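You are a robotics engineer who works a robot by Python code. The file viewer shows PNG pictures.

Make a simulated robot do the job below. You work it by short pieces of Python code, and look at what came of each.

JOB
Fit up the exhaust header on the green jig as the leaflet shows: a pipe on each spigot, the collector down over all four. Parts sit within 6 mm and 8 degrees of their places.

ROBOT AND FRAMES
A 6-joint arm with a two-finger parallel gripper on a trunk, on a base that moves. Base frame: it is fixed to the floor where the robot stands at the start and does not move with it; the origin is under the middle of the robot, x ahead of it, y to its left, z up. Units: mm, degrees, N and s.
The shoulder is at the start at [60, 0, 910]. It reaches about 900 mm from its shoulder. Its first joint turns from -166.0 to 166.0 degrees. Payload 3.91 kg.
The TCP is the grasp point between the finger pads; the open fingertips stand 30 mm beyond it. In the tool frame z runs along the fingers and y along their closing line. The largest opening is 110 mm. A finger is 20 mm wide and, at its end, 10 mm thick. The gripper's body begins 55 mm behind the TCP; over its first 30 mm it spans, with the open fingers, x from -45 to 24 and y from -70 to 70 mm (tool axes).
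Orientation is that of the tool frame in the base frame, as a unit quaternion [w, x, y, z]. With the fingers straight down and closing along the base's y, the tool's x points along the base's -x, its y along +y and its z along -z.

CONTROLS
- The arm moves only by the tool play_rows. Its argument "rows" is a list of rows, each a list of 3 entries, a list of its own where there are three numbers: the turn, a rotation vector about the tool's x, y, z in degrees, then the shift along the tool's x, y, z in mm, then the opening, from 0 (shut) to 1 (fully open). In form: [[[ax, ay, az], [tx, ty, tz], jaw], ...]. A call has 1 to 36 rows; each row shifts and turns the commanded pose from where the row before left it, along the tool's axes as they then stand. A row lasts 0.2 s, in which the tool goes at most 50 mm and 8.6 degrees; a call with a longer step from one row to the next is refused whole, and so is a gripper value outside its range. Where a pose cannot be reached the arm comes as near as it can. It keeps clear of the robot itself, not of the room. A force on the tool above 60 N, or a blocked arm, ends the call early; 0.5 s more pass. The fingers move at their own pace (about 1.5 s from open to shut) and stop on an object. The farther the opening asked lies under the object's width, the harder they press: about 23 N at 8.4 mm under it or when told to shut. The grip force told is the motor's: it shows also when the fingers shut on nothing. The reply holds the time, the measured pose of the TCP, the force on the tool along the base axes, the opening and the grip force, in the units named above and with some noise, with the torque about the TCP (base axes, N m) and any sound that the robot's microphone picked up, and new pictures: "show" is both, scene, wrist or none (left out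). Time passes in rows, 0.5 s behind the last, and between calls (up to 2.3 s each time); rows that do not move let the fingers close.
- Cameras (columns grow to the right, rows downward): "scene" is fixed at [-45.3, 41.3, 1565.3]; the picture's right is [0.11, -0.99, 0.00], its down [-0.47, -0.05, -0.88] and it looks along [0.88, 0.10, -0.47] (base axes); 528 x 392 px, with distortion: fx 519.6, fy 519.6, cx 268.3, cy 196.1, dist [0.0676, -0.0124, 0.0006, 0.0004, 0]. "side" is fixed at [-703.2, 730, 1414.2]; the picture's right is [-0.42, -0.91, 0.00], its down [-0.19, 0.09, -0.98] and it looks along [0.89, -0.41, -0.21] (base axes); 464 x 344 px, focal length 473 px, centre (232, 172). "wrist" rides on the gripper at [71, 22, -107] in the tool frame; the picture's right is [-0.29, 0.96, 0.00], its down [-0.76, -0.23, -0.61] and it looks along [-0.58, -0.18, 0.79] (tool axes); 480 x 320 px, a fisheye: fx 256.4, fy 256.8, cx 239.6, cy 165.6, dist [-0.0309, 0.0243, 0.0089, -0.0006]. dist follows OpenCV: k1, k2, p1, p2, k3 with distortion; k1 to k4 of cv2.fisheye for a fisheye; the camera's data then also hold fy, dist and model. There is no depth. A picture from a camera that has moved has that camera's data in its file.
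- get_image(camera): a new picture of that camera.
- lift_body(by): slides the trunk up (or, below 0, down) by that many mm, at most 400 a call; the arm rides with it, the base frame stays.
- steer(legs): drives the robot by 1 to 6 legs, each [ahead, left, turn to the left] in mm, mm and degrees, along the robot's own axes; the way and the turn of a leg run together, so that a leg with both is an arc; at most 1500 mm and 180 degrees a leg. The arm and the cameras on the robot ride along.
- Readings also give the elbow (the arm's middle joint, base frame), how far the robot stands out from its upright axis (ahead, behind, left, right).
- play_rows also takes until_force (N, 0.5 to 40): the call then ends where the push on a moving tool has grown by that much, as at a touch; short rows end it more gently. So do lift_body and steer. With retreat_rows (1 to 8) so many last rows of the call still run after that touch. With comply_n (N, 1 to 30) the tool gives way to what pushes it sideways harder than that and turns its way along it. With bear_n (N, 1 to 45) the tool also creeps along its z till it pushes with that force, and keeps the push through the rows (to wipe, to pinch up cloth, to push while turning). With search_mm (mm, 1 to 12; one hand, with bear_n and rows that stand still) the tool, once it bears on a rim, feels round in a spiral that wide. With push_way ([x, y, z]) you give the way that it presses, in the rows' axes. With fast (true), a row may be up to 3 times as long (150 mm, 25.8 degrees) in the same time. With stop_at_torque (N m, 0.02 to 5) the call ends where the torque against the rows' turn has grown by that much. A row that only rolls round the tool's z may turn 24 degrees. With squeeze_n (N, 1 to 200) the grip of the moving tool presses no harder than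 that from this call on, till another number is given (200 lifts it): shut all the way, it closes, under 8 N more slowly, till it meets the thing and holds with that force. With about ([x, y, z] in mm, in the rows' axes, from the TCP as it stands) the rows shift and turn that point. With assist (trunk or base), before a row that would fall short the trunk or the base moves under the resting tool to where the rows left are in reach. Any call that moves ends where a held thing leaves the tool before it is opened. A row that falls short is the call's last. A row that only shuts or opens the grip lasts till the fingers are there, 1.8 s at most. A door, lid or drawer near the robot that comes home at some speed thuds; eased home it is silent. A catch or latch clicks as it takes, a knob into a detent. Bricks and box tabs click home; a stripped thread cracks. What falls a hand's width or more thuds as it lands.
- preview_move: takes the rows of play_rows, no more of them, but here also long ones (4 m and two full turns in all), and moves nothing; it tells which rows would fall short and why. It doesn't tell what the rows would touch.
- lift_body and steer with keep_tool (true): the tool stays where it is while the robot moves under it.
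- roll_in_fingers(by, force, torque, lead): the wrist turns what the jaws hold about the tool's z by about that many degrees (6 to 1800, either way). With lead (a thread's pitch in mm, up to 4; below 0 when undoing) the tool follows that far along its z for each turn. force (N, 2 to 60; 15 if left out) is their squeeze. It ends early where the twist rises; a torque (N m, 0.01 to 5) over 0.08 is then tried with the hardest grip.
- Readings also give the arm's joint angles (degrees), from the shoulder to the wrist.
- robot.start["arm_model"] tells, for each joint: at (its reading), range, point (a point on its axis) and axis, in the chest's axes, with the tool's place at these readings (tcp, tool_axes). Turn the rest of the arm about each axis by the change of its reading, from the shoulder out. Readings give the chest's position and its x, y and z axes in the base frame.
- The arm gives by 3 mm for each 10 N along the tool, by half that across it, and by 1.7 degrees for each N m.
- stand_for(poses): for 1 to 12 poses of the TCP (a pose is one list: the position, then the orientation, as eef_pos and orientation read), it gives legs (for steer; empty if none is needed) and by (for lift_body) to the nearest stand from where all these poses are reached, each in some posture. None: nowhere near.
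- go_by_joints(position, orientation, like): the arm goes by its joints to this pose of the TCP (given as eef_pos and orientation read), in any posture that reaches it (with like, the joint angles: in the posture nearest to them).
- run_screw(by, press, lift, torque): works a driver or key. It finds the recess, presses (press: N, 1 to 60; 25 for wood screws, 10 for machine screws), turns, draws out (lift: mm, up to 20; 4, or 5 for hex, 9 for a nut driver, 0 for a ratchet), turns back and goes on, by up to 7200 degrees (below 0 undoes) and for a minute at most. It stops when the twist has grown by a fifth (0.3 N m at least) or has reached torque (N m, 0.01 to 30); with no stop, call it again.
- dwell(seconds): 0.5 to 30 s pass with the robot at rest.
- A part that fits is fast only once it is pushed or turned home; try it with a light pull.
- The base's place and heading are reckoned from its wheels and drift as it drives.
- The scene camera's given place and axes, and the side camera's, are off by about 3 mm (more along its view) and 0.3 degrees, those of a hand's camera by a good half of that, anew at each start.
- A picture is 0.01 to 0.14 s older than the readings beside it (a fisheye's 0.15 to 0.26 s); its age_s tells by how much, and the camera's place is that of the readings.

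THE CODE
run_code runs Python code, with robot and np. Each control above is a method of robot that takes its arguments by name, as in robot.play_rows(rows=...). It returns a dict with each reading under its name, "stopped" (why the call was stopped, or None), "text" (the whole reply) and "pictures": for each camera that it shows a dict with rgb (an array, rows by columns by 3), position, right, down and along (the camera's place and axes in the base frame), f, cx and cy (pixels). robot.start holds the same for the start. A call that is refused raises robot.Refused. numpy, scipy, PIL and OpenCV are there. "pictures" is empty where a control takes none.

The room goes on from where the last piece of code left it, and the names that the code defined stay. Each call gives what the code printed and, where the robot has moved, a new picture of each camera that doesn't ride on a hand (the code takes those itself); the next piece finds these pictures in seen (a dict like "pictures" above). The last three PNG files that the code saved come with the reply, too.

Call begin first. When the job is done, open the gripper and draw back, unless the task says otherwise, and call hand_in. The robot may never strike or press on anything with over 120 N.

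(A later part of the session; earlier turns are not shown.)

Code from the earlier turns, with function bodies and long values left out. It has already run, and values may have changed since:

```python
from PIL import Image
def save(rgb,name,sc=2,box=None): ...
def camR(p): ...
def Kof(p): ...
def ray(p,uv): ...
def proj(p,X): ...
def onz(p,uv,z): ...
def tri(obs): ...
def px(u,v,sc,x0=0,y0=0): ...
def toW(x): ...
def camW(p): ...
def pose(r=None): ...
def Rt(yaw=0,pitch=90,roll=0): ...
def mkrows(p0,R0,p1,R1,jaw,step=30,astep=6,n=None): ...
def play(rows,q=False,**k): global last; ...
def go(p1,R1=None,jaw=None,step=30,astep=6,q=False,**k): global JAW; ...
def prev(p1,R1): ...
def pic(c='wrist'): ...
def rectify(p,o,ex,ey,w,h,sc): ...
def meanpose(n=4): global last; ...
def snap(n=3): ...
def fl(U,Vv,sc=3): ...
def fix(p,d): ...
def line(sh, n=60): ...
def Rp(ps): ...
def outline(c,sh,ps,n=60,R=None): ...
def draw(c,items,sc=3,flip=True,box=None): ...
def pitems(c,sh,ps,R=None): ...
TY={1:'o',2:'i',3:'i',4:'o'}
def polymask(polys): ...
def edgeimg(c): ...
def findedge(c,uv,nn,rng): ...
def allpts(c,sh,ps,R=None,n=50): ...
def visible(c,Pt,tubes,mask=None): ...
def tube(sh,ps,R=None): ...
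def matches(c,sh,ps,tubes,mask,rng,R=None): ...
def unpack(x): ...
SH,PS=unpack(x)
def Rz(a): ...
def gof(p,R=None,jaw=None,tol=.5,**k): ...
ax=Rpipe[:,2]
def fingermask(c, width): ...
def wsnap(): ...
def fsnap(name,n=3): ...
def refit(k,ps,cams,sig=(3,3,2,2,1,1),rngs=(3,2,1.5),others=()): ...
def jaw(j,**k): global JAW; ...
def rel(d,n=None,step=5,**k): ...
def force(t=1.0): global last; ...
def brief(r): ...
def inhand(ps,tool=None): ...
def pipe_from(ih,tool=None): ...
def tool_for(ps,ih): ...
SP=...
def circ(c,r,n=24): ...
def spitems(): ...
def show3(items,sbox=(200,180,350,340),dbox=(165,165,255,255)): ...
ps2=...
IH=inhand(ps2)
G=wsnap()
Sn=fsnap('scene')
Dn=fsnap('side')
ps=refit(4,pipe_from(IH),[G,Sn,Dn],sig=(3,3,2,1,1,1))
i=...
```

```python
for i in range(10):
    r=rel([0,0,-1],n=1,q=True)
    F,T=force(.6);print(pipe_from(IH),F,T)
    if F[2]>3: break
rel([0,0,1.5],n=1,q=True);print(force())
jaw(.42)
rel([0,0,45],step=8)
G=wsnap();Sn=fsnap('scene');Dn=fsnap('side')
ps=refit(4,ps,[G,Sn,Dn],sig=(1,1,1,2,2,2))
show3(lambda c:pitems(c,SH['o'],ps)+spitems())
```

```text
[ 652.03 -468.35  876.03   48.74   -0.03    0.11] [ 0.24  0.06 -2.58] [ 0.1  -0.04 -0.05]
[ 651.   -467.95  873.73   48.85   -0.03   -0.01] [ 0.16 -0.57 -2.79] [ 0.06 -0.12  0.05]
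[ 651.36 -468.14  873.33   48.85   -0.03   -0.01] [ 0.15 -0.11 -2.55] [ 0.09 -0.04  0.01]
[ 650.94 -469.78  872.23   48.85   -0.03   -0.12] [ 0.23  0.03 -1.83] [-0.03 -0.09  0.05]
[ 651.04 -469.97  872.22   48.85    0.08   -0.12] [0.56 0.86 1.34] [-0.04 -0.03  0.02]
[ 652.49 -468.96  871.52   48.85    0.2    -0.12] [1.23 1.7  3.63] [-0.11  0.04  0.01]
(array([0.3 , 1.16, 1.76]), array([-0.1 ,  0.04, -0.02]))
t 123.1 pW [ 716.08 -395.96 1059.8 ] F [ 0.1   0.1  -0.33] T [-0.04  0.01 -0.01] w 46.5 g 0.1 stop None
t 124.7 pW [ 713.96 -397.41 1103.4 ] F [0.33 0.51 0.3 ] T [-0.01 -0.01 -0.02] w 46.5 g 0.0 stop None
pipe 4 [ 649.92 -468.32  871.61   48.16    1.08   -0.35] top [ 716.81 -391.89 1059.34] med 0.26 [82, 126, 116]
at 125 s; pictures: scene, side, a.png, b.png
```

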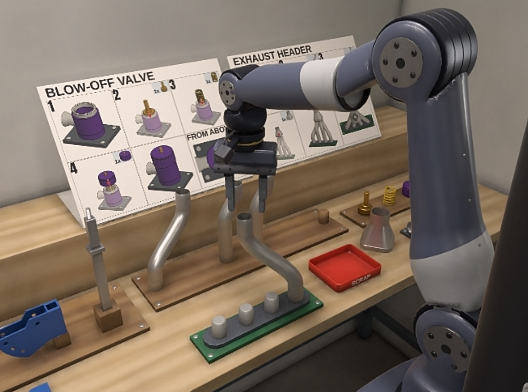

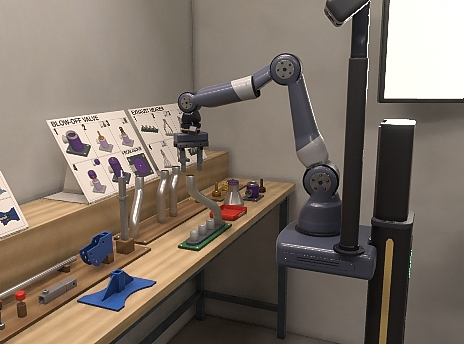

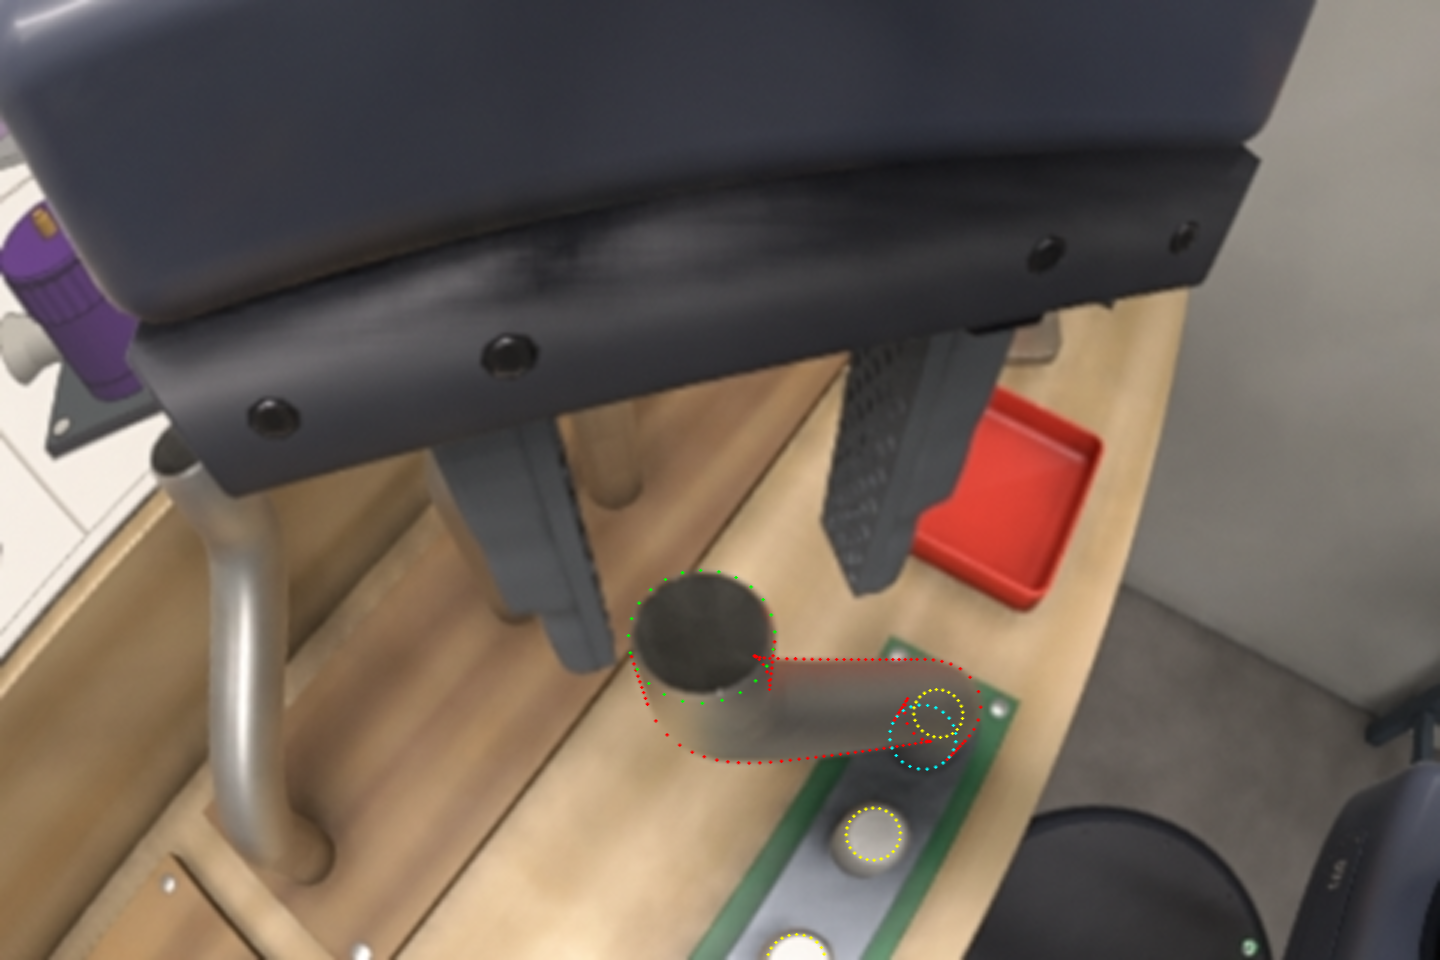

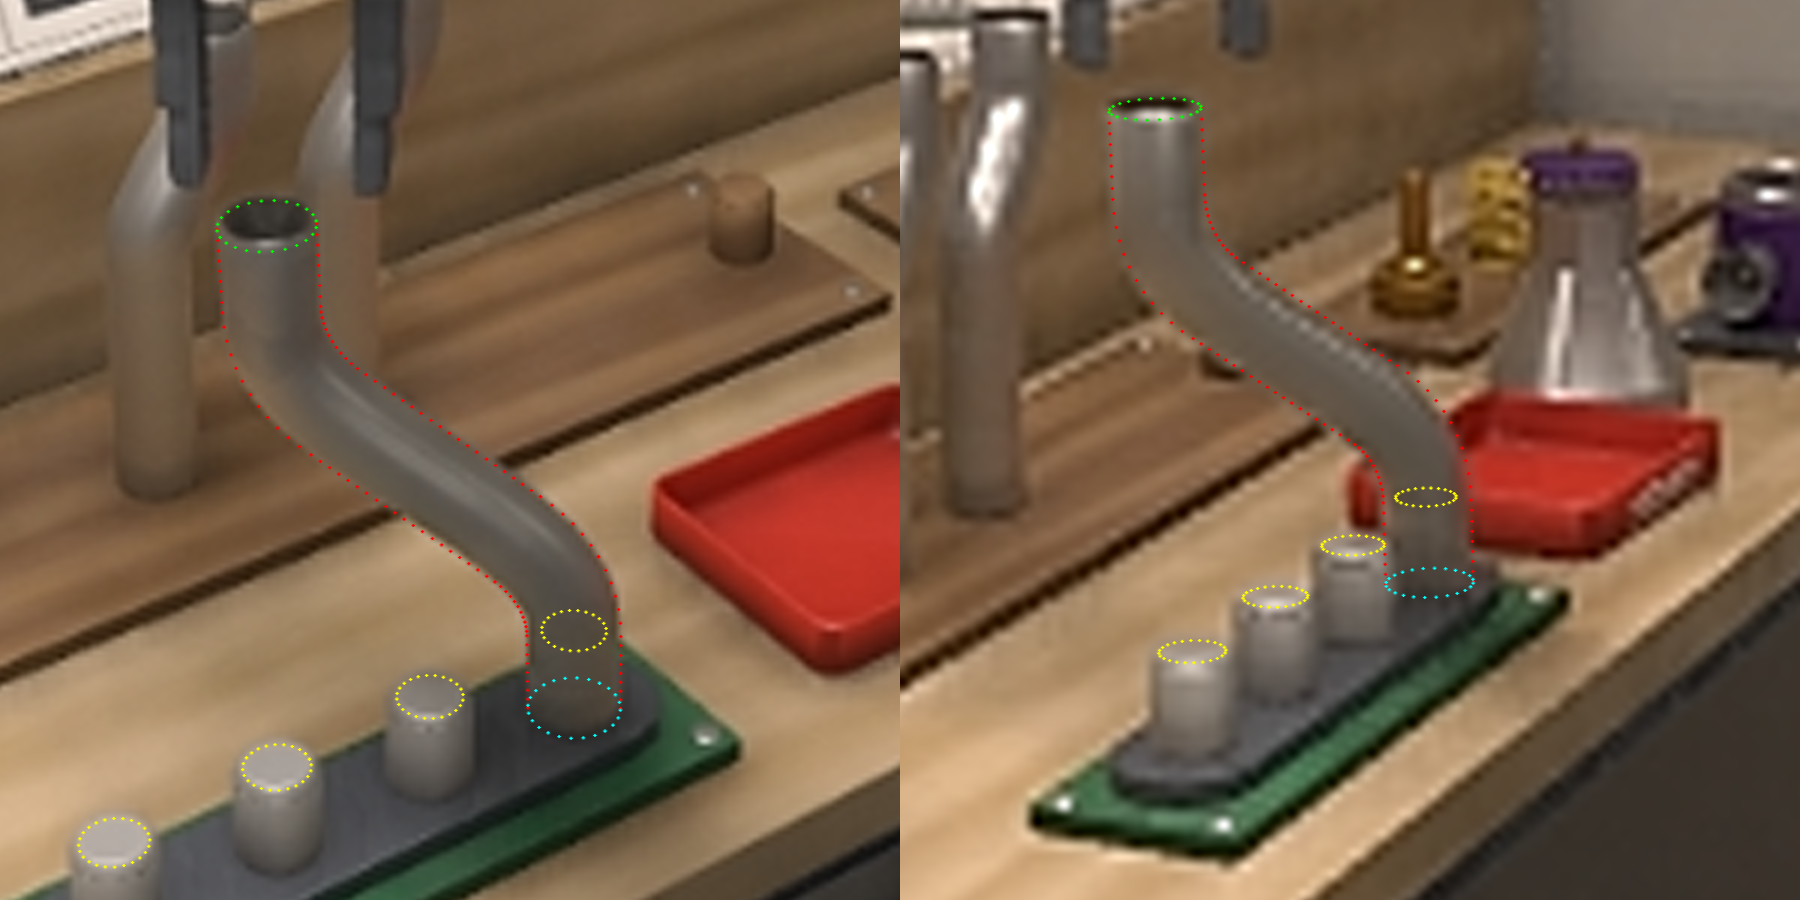

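```python
PS[4]=ps.copy()
def approach(k,relyaw,depth=2,off=(0,0),jw=.55):
    global G,ps,Rg,ax
    sh=SH[TY[k]];top=tube(sh,PS[k])[0][-1];Rpipe=Rp(PS[k]);ax=Rpipe[:,2];Rg=Rpipe@Rt(relyaw,90)
    o=Rg@np.array([off[0],off[1],0.])
    go(top+ax*70+o,Rg,jaw=jw,step=25)
    go(top+ax*40+o,Rg,step=10)
    G=wsnap();ps=refit(k,PS[k],[G],sig=(2,2,.3,.5,.3,.3))
    top=(top+tube(sh,ps)[0][-1])/2
    go(top-ax*depth+o,Rg,step=5,until_force=4)
    G=wsnap();ps=refit(k,ps,[G],sig=(2,2,.3,.5,.3,.3))
    p,R=pose();print('top in tool',R.T@(tube(sh,ps)[0][-1]-p))
    Image.fromarray(draw(G,pitems(G,sh,ps))).save('a.png')
rel([0,0,25],step=15)
approach(1,116,depth=2)
```

```text
t 125.9 pW [ 715.2  -396.64 1128.5 ] F [-0.06 -0.22 -0.2 ] T [ 0.03 -0.03  0.01] w 46.5 g 0.1 stop None
t 129.4 pW [ 900.86 -356.18 1117.3 ] F [ 0.93 -0.16 -0.1 ] T [-0.    0.01 -0.02] w 60.7 g 0.1 stop None
t 130.6 pW [ 902.35 -353.62 1085.8 ] F [-0.01  0.28  0.4 ] T [-0.01  0.02  0.  ] w 60.7 g 0.0 stop None
pipe 1 [ 862.7  -254.5   862.17  -68.47    2.73    1.02] top [ 898.79 -355.19 1046.88] med 0.13 [79]
t 133.3 pW [ 898.04 -356.33 1046.  ] F [-0.93  0.16 -1.  ] T [-0.03  0.03 -0.01] w 60.7 g 0.2 stop None
pipe 1 [ 861.69 -254.49  862.11  -68.47    2.69    1.01] top [ 897.78 -355.07 1046.88] med 0.15 [80]
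top in tool [-0.78  1.06 -0.82]
at 134 s; pictures: scene, side, a.png
```

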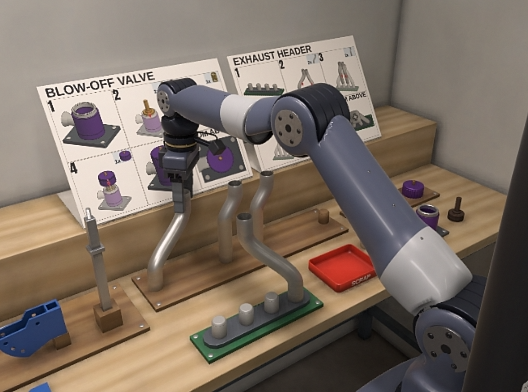

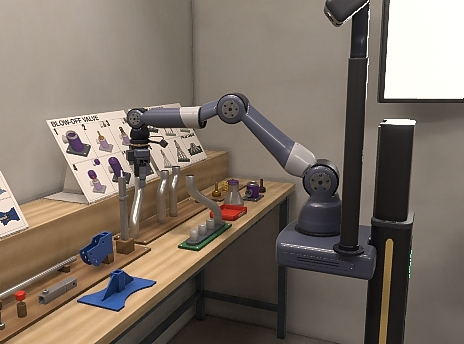

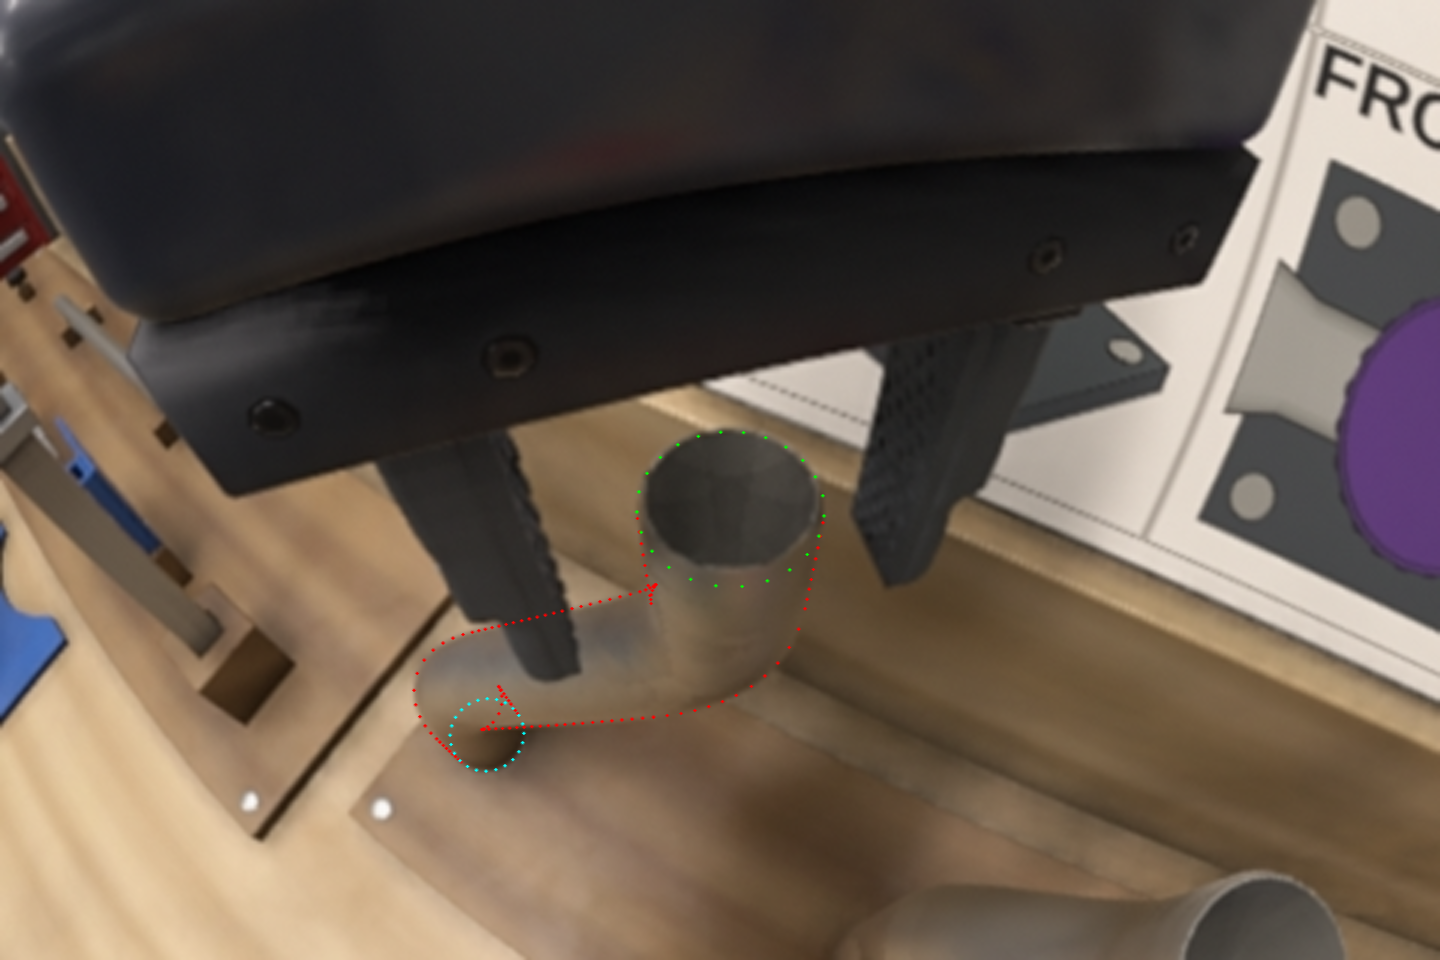

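```python
def griplift(k):
    global G,ps,IH
    jaw(.36,q=True);jaw(0);print(force())
    G=wsnap();ps=refit(k,ps,[G],sig=(2,2,.5,1,.5,.5));IH=inhand(ps);print(IH)
    for i in range(3):
        r=rel(ax*20,step=4,until_force=8)
        if r['stopped']: break
    print(force())
    G=wsnap();ps=refit(k,pipe_from(IH),[G],sig=(1,1,.5,1,.5,.5));print(inhand(ps))
    Image.fromarray(draw(G,pitems(G,SH[TY[k]],ps))).save('a.png')
griplift(1)
```

```text
t 136.1 pW [ 896.52 -357.12 1044.8 ] F [ 0.36 -0.6   0.03] T [ 0.   -0.01  0.  ] w 31.5 g 23.0 stop None
(array([ 0.19, -0.71,  0.35]), array([-0.03, -0.02,  0.03]))
pipe 1 [ 861.05 -254.44  862.11  -68.52    2.6     1.01] top [ 896.93 -354.78 1047.05] med 0.12 [70]
(array([-45.24,  89.46, 187.43]), array([[ 0.44, -0.9 ,  0.  ],
       [-0.9 , -0.44, -0.  ],
       [ 0.  , -0.  , -1.  ]]))
t 139.1 pW [ 898.55 -356.65 1067.4 ] F [-0.15 -1.21 -3.  ] T [-0.17 -0.01  0.03] w 31.5 g 23.1 stop None
t 140.6 pW [ 899.73 -357.58 1087.1 ] F [-0.78  0.03 -2.7 ] T [-0.12 -0.04 -0.03] w 31.4 g 22.8 stop None
t 142.0 pW [ 898.51 -358.64 1104.6 ] F [-0.38  0.48 -2.7 ] T [-0.1  -0.03 -0.01] w 31.4 g 23.4 stop None
(array([-0.11,  0.02, -2.46]), array([-0.15, -0.04,  0.  ]))
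pipe 1 [ 862.86 -255.83  922.27  -68.42    2.58    0.98] top [ 898.97 -356.01 1107.26] med 0.14 [67]
(array([-44.71,  89.07, 187.24]), array([[ 0.44, -0.9 , -0.  ],
       [-0.9 , -0.44,  0.  ],
       [-0.  ,  0.  , -1.  ]]))
at 144 s; pictures: scene, side, a.png
```

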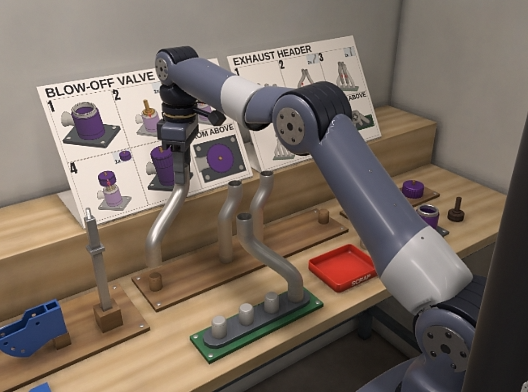

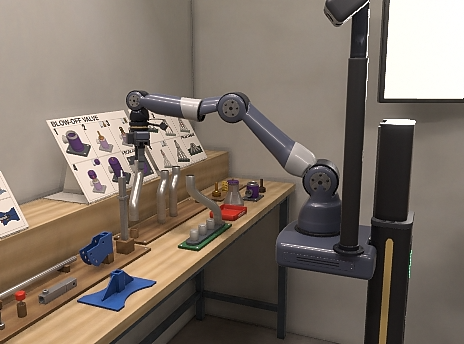

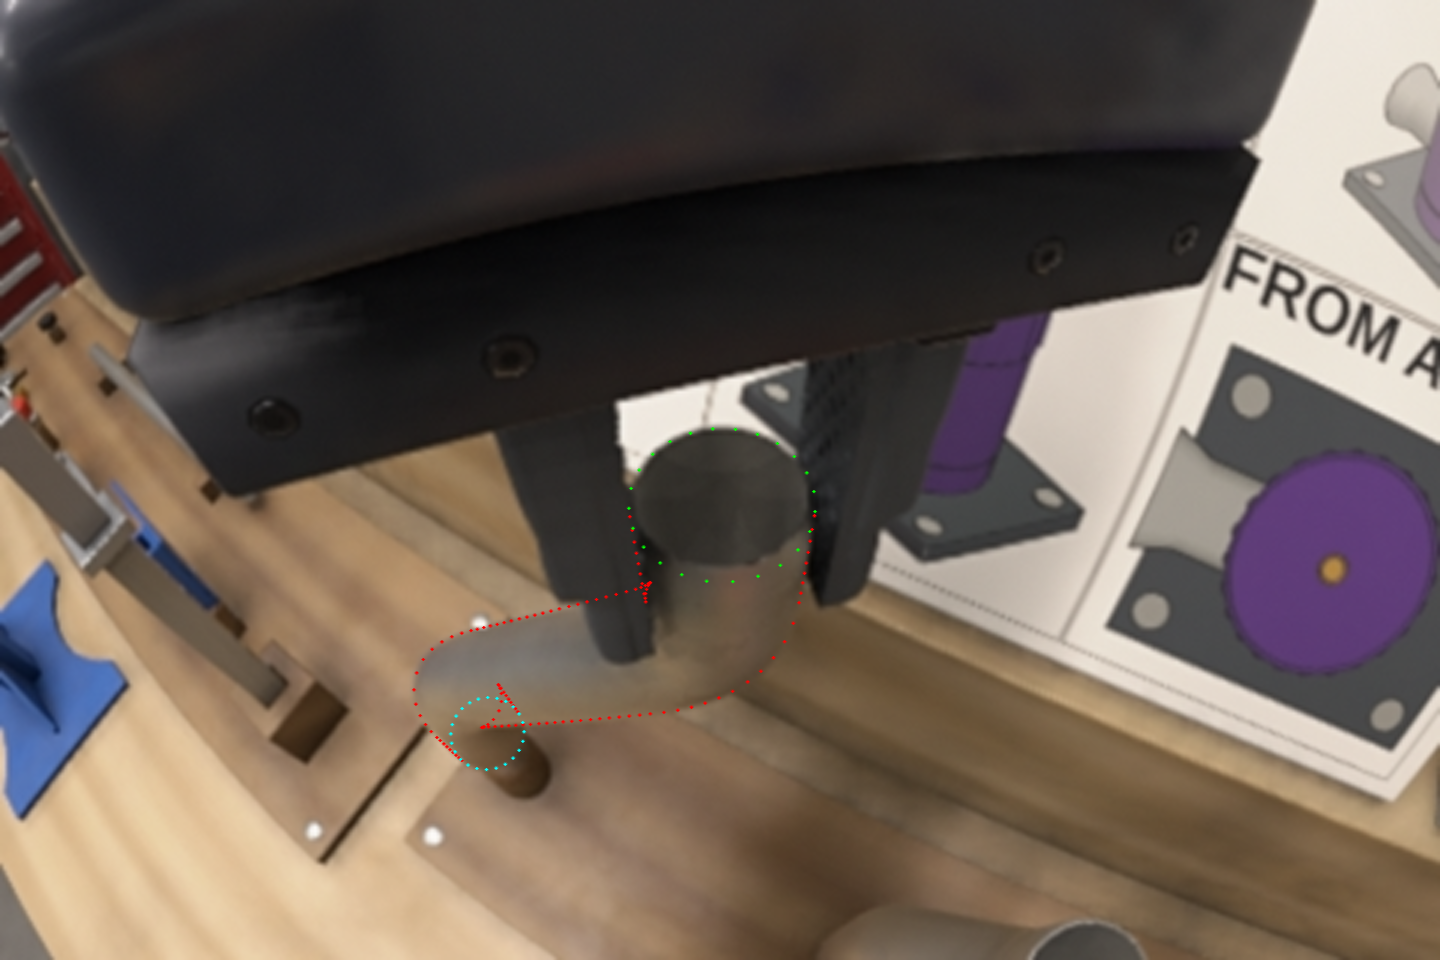

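```python
IH=inhand(ps)
go(*tool_for([*(SP[1]+[0,25,35]),-46,0,0],IH),step=20)
go(*tool_for([*(SP[1]+[0,0,22]),-46,0,0],IH),step=8)
go(*tool_for([*(SP[1]+[0,0,7]),-46,0,0],IH),step=4,until_force=3)
def look(k,others,sig=(3,3,2,1.5,1.5,1.5),ps0=None):
    global G,Sn,Dn,ps
    G=wsnap();Sn=fsnap('scene');Dn=fsnap('side')
    if ps0 is None: ps0=pipe_from(IH)
    print('pred',ps0)
    ps=refit(k,ps0,[G,Sn,Dn],sig=sig,others=others)
    print('foot-spigot',ps[:3]-SP[k])
    show3(lambda c:pitems(c,SH[TY[k]],ps)+spitems(),sbox=(180,190,330,340),dbox=(160,165,250,255))
look(1,[4])
```

```text
t 145.8 pW [ 719.97 -335.   1126.1 ] F [-1.12 -0.34 -3.  ] T [-0.09 -0.07  0.03] w 31.4 g 22.9 stop None
t 146.9 pW [ 721.21 -362.76 1113.4 ] F [-0.33 -0.51 -2.1 ] T [-0.11 -0.05  0.01] w 31.4 g 23.0 stop None
t 148.0 pW [ 722.69 -362.61 1096.8 ] F [ 0.28  0.16 -2.3 ] T [-0.08 -0.08 -0.02] w 31.4 g 22.6 stop None
pred [ 653.95 -288.86  910.18  -46.2     0.15   -0.01]
pipe 1 [ 654.8  -288.88  908.27  -47.46    0.52   -0.96] top [ 724.56 -360.23 1096.96] med 0.26 [64, 114, 112]
foot-spigot [ 2.1  -0.68  4.27]
at 149 s; pictures: scene, side, a.png, b.png
```

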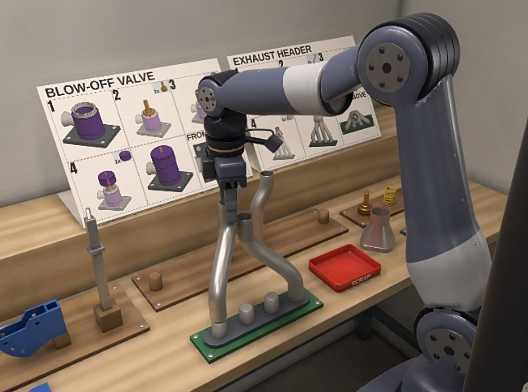

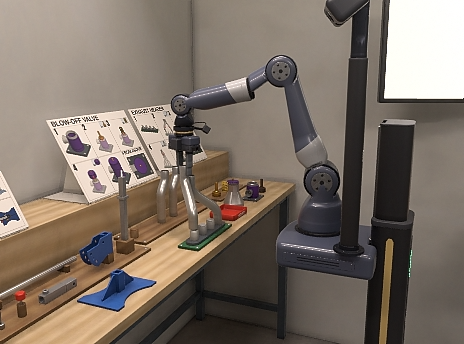

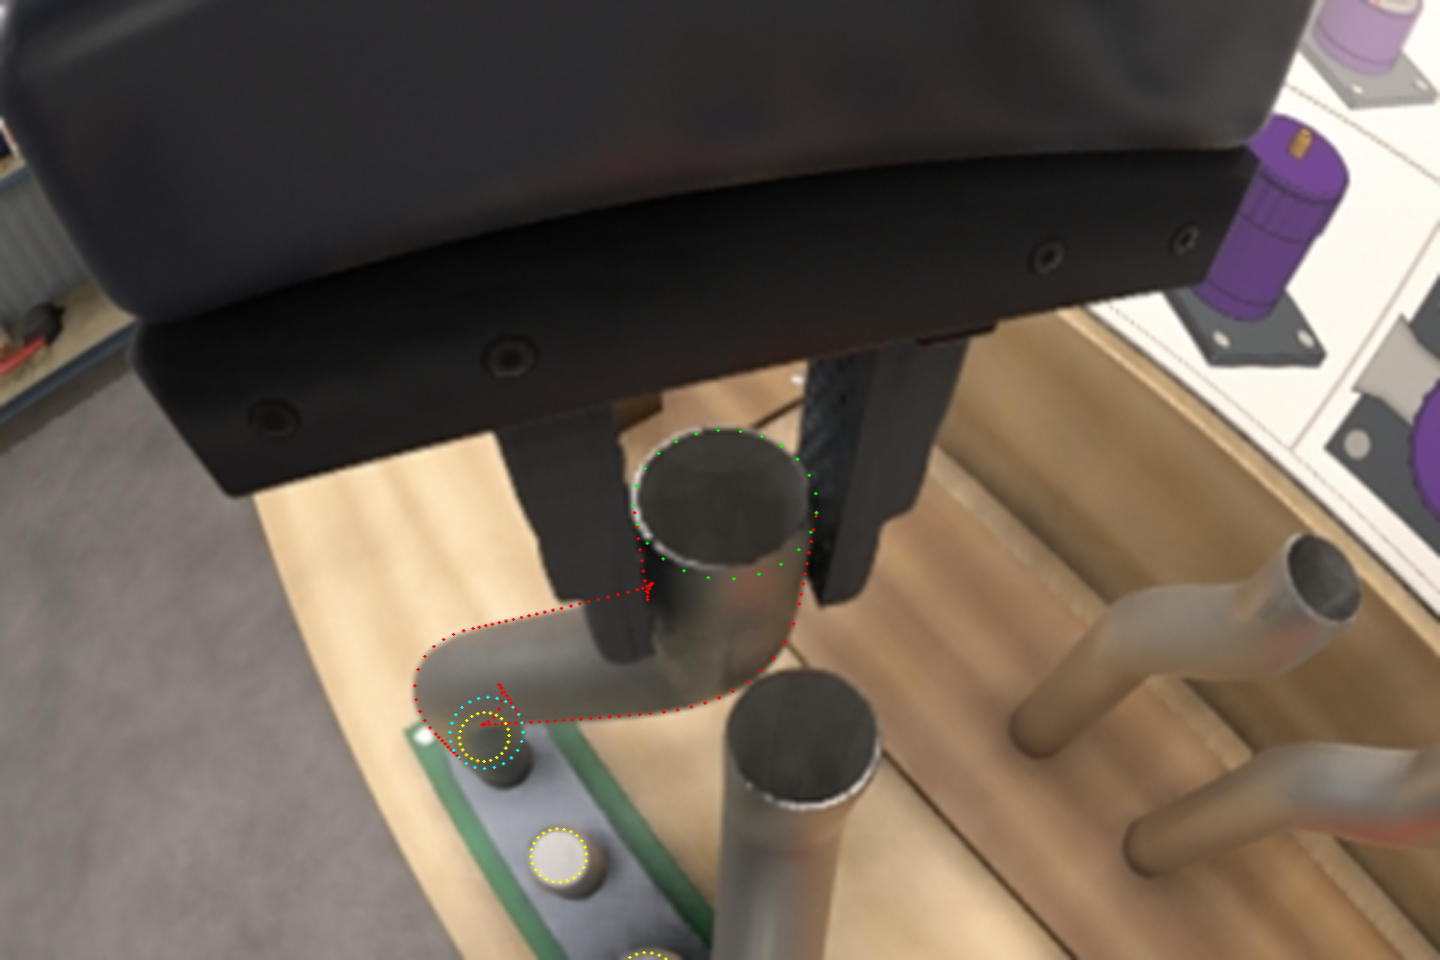

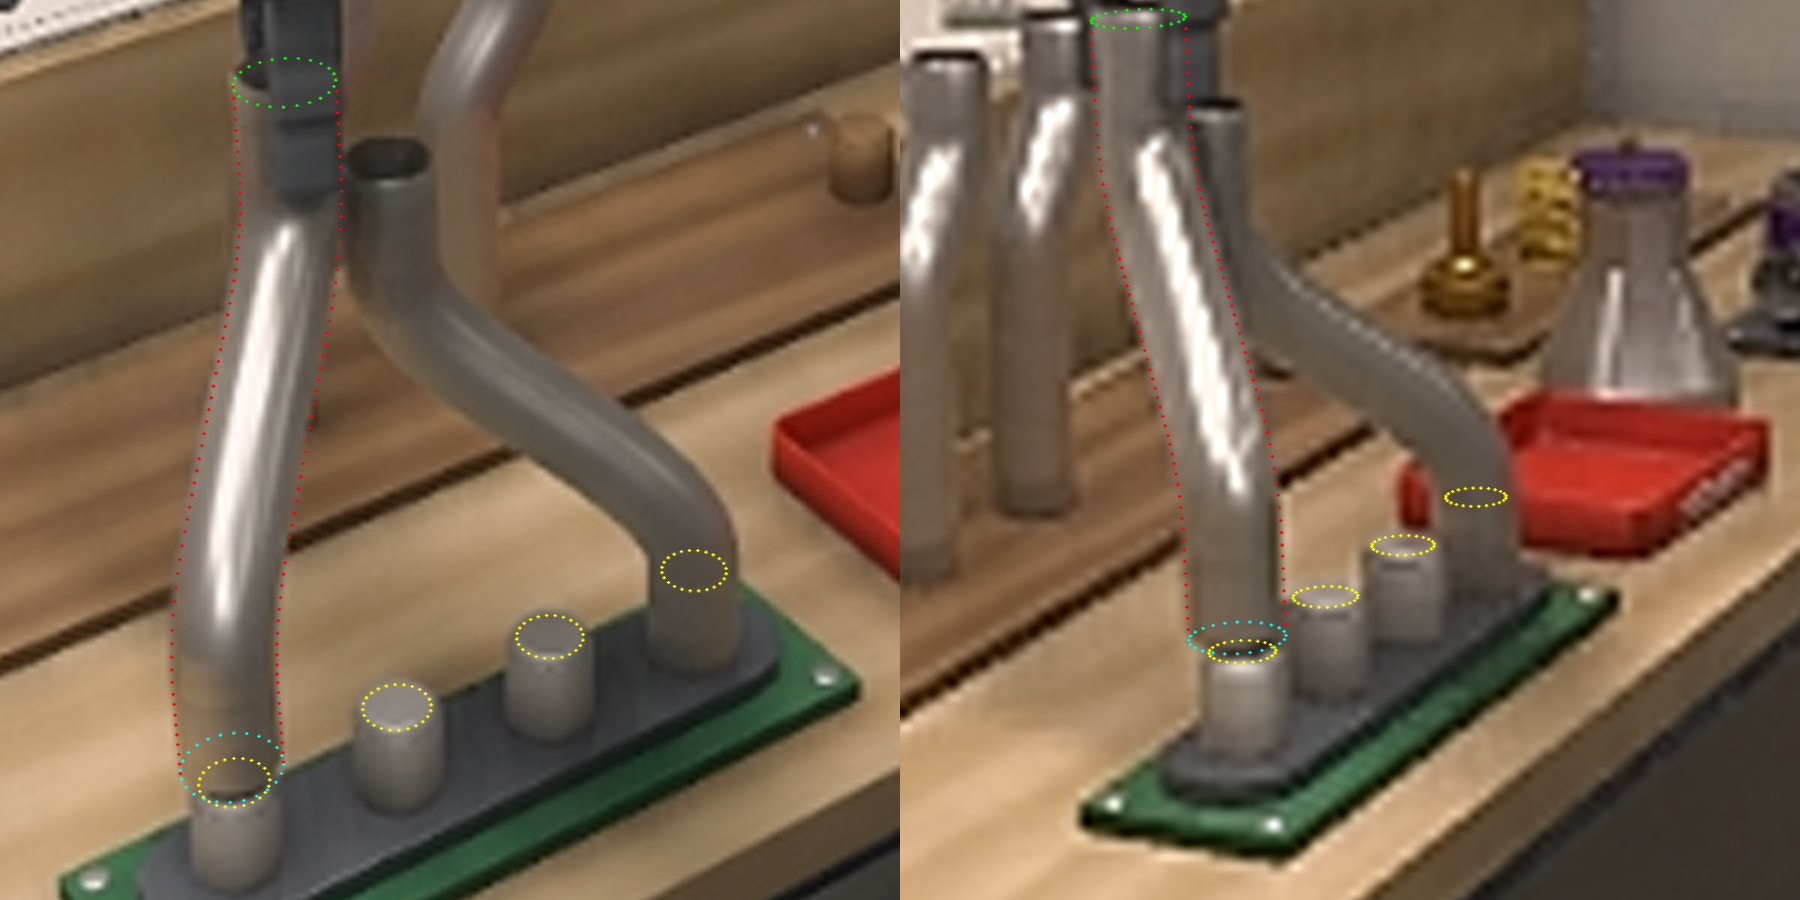

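```python
IH=inhand(ps)
go(*tool_for([*(SP[1]+[0,0,4]),-46.5,0,0],IH),step=4)
look(1,[4])
```

```text
t 149.3 pW [ 718.66 -359.92 1098.7 ] F [ 0.17 -0.56 -2.  ] T [-0.1  -0.06  0.  ] w 31.4 g 23.0 stop None
pred [ 652.73 -285.23  909.85  -46.63    0.32    0.11]
pipe 1 [ 650.79 -286.64  907.02  -47.17    0.26   -0.63] top [ 719.54 -357.72 1096.17] med 0.27 [69, 110, 119]
foot-spigot [-1.91  1.56  3.02]
at 150 s; pictures: scene, side, a.png, b.png
```

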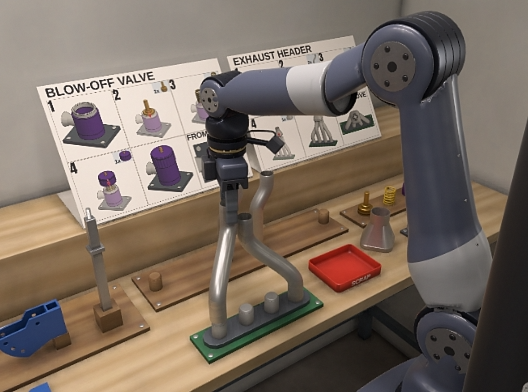

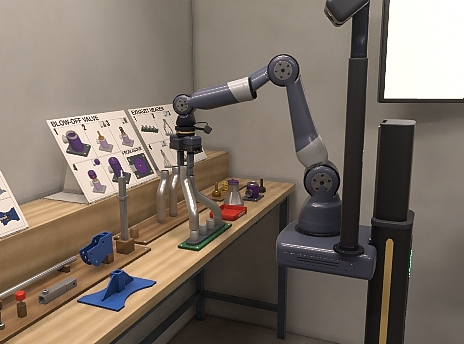

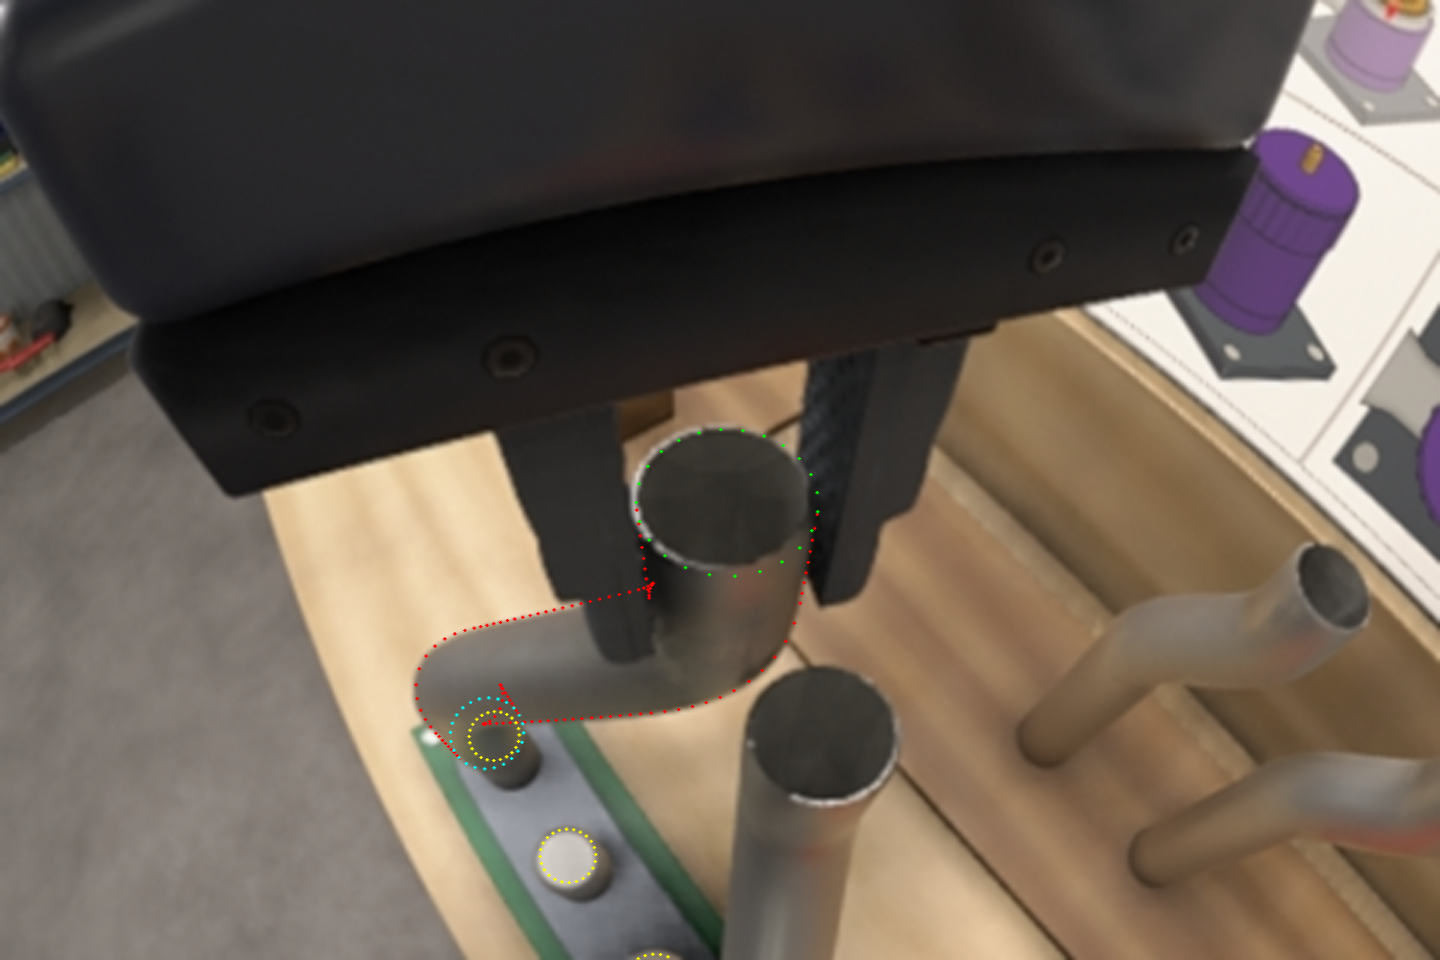

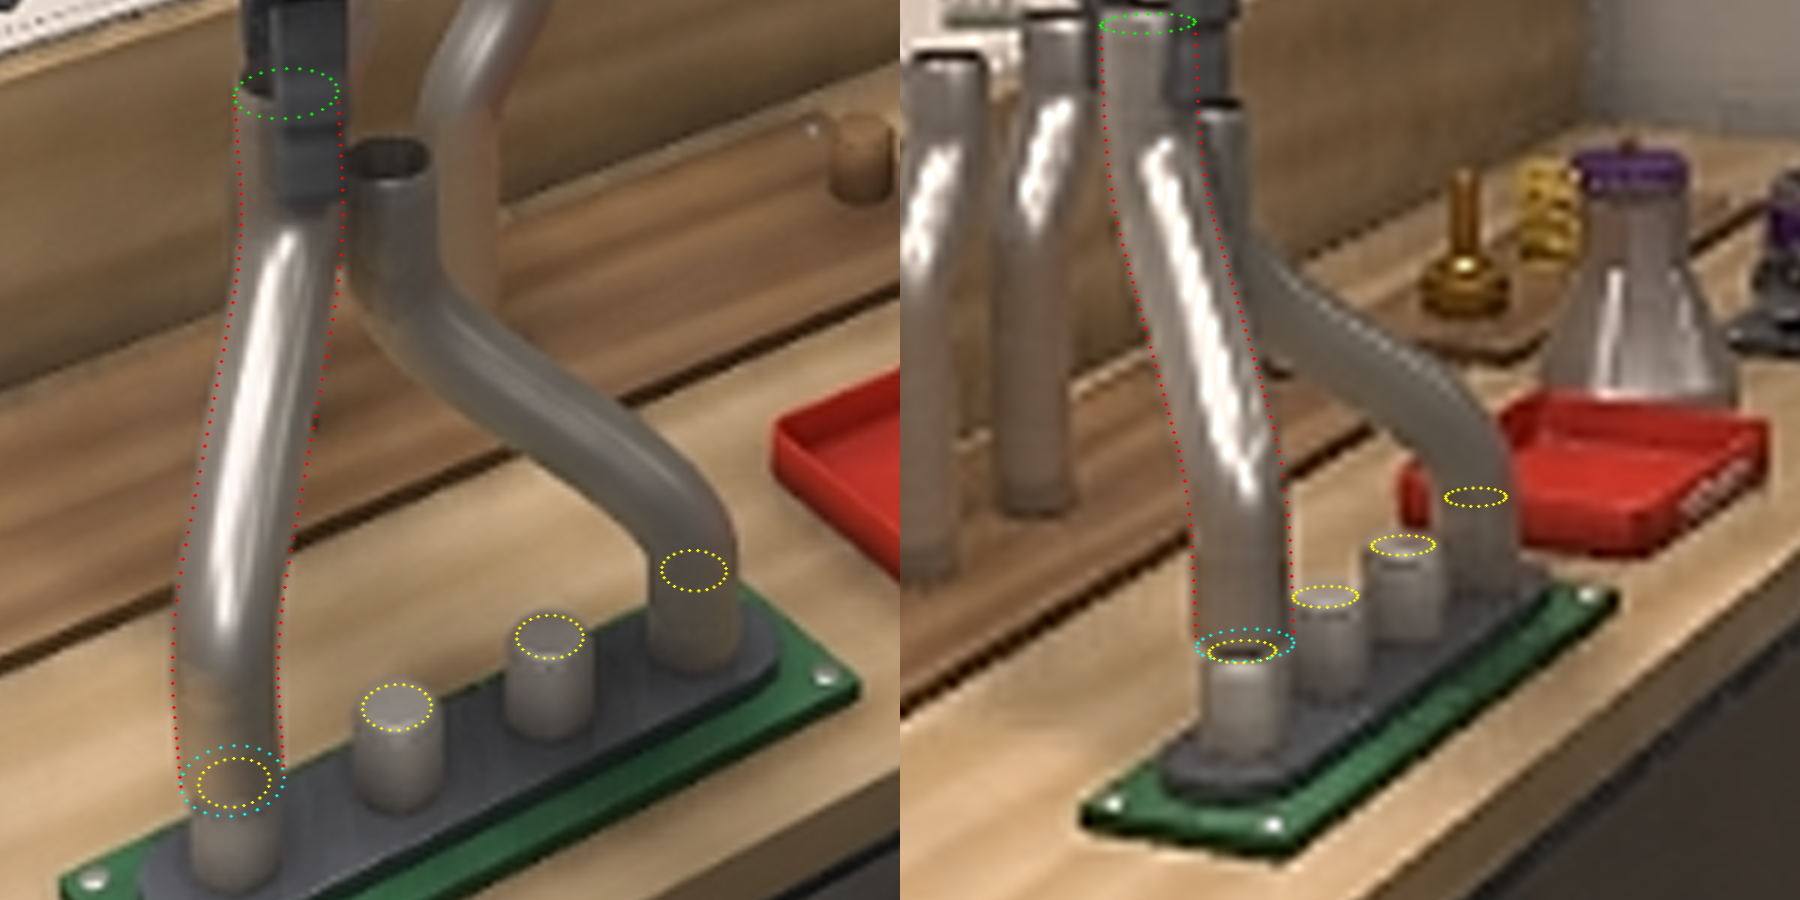

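```python
IH=inhand(ps)
rel([1.2,-1.0,0],n=1,q=True)
def lower(zend=877):
    for i in range(9):
        z=pipe_from(IH)[2]
        if z<zend+1: break
        r=rel([0,0,-min(6,z-zend)],n=4,until_force=3,q=True)
        F,T=force(.6);print(pipe_from(IH),F,T)
        if r['stopped']: return False
    return True
def seat():
    for i in range(12):
        r=rel([0,0,-1],n=1,q=True)
        F,T=force(.6);print(pipe_from(IH),F,T)
        if F[2]>3: break
    rel([0,0,1.5],n=1,q=True);print(force())
if lower(): seat()
look(1,[4])
```

```text
[ 651.21 -287.82  900.62  -47.17    0.26   -0.63] [-0.39  0.09 -2.44] [-0.06 -0.08  0.02]
[ 650.58 -287.98  895.5   -47.01    0.42   -0.93] [-0.53  0.18 -2.7 ] [-0.02  0.04  0.04]
[ 650.2  -288.76  890.43  -46.92    0.21   -0.79] [-0.3   0.19 -2.2 ] [-0.07 -0.03 -0.04]
[ 650.92 -288.21  883.5   -46.91    0.37   -0.83] [-0.81 -0.03 -2.44] [-0.08 -0.02  0.07]
[ 651.58 -288.79  877.28  -46.91    0.47   -0.78] [-0.24  0.09 -2.5 ] [-0.07  0.06  0.04]
[ 650.52 -288.37  876.01  -46.91    0.31   -0.73] [-0.25  0.12 -2.76] [-0.06 -0.    0.01]
[ 651.31 -289.09  875.08  -46.91    0.47   -0.78] [-0.32  0.26 -2.56] [-0.06 -0.    0.  ]
[ 651.39 -289.16  874.78  -46.91    0.47   -0.78] [-0.92  0.1  -2.3 ] [-0.04  0.01  0.05]
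[ 651.76 -288.29  874.08  -46.91    0.47   -0.78] [-0.66  0.21 -1.93] [-0.01  0.01 -0.01]
[ 650.04 -287.81  872.68  -46.91    0.47   -0.78] [-0.42  0.3  -1.96] [-0.05  0.05  0.04]
[ 651.58 -288.32  870.56  -47.01    0.11   -0.84] [-1.66  0.73 -2.54] [ 0.05  0.16 -0.02]
[ 651.5  -288.25  870.16  -47.01    0.11   -0.84] [-0.76  0.44 -2.6 ] [0.04 0.12 0.04]
[ 651.97 -288.65  868.46  -47.01    0.06   -0.74] [-0.62  0.64 -2.41] [0.03 0.07 0.05]
[ 651.97 -288.65  868.06  -47.01    0.06   -0.74] [-0.11  0.02 -2.23] [0.03 0.04 0.07]
[ 651.51 -287.96  866.96  -47.01    0.06   -0.74] [-0.33 -0.1  -0.63] [ 0.07  0.1  -0.02]
[ 651.33 -287.84  867.04  -47.17    0.21   -0.79] [ 0.45 -0.79  1.09] [0.06 0.12 0.03]
[ 651.24 -288.61  867.21  -46.91    0.31   -0.73] [ 1.14 -1.57  3.39] [0.17 0.18 0.06]
(array([-0.57,  0.11, -0.63]), array([0.08, 0.13, 0.03]))
pred [ 650.89 -288.96  867.5   -46.76    0.36   -0.83]
pipe 1 [ 651.95 -287.14  870.36  -46.04    0.21   -0.15] top [ 720.83 -357.87 1059.6 ] med 0.17 [67, 114, 114]
foot-spigot [ -0.75   1.06 -33.64]
at 173 s; pictures: scene, side, a.png, b.png
```

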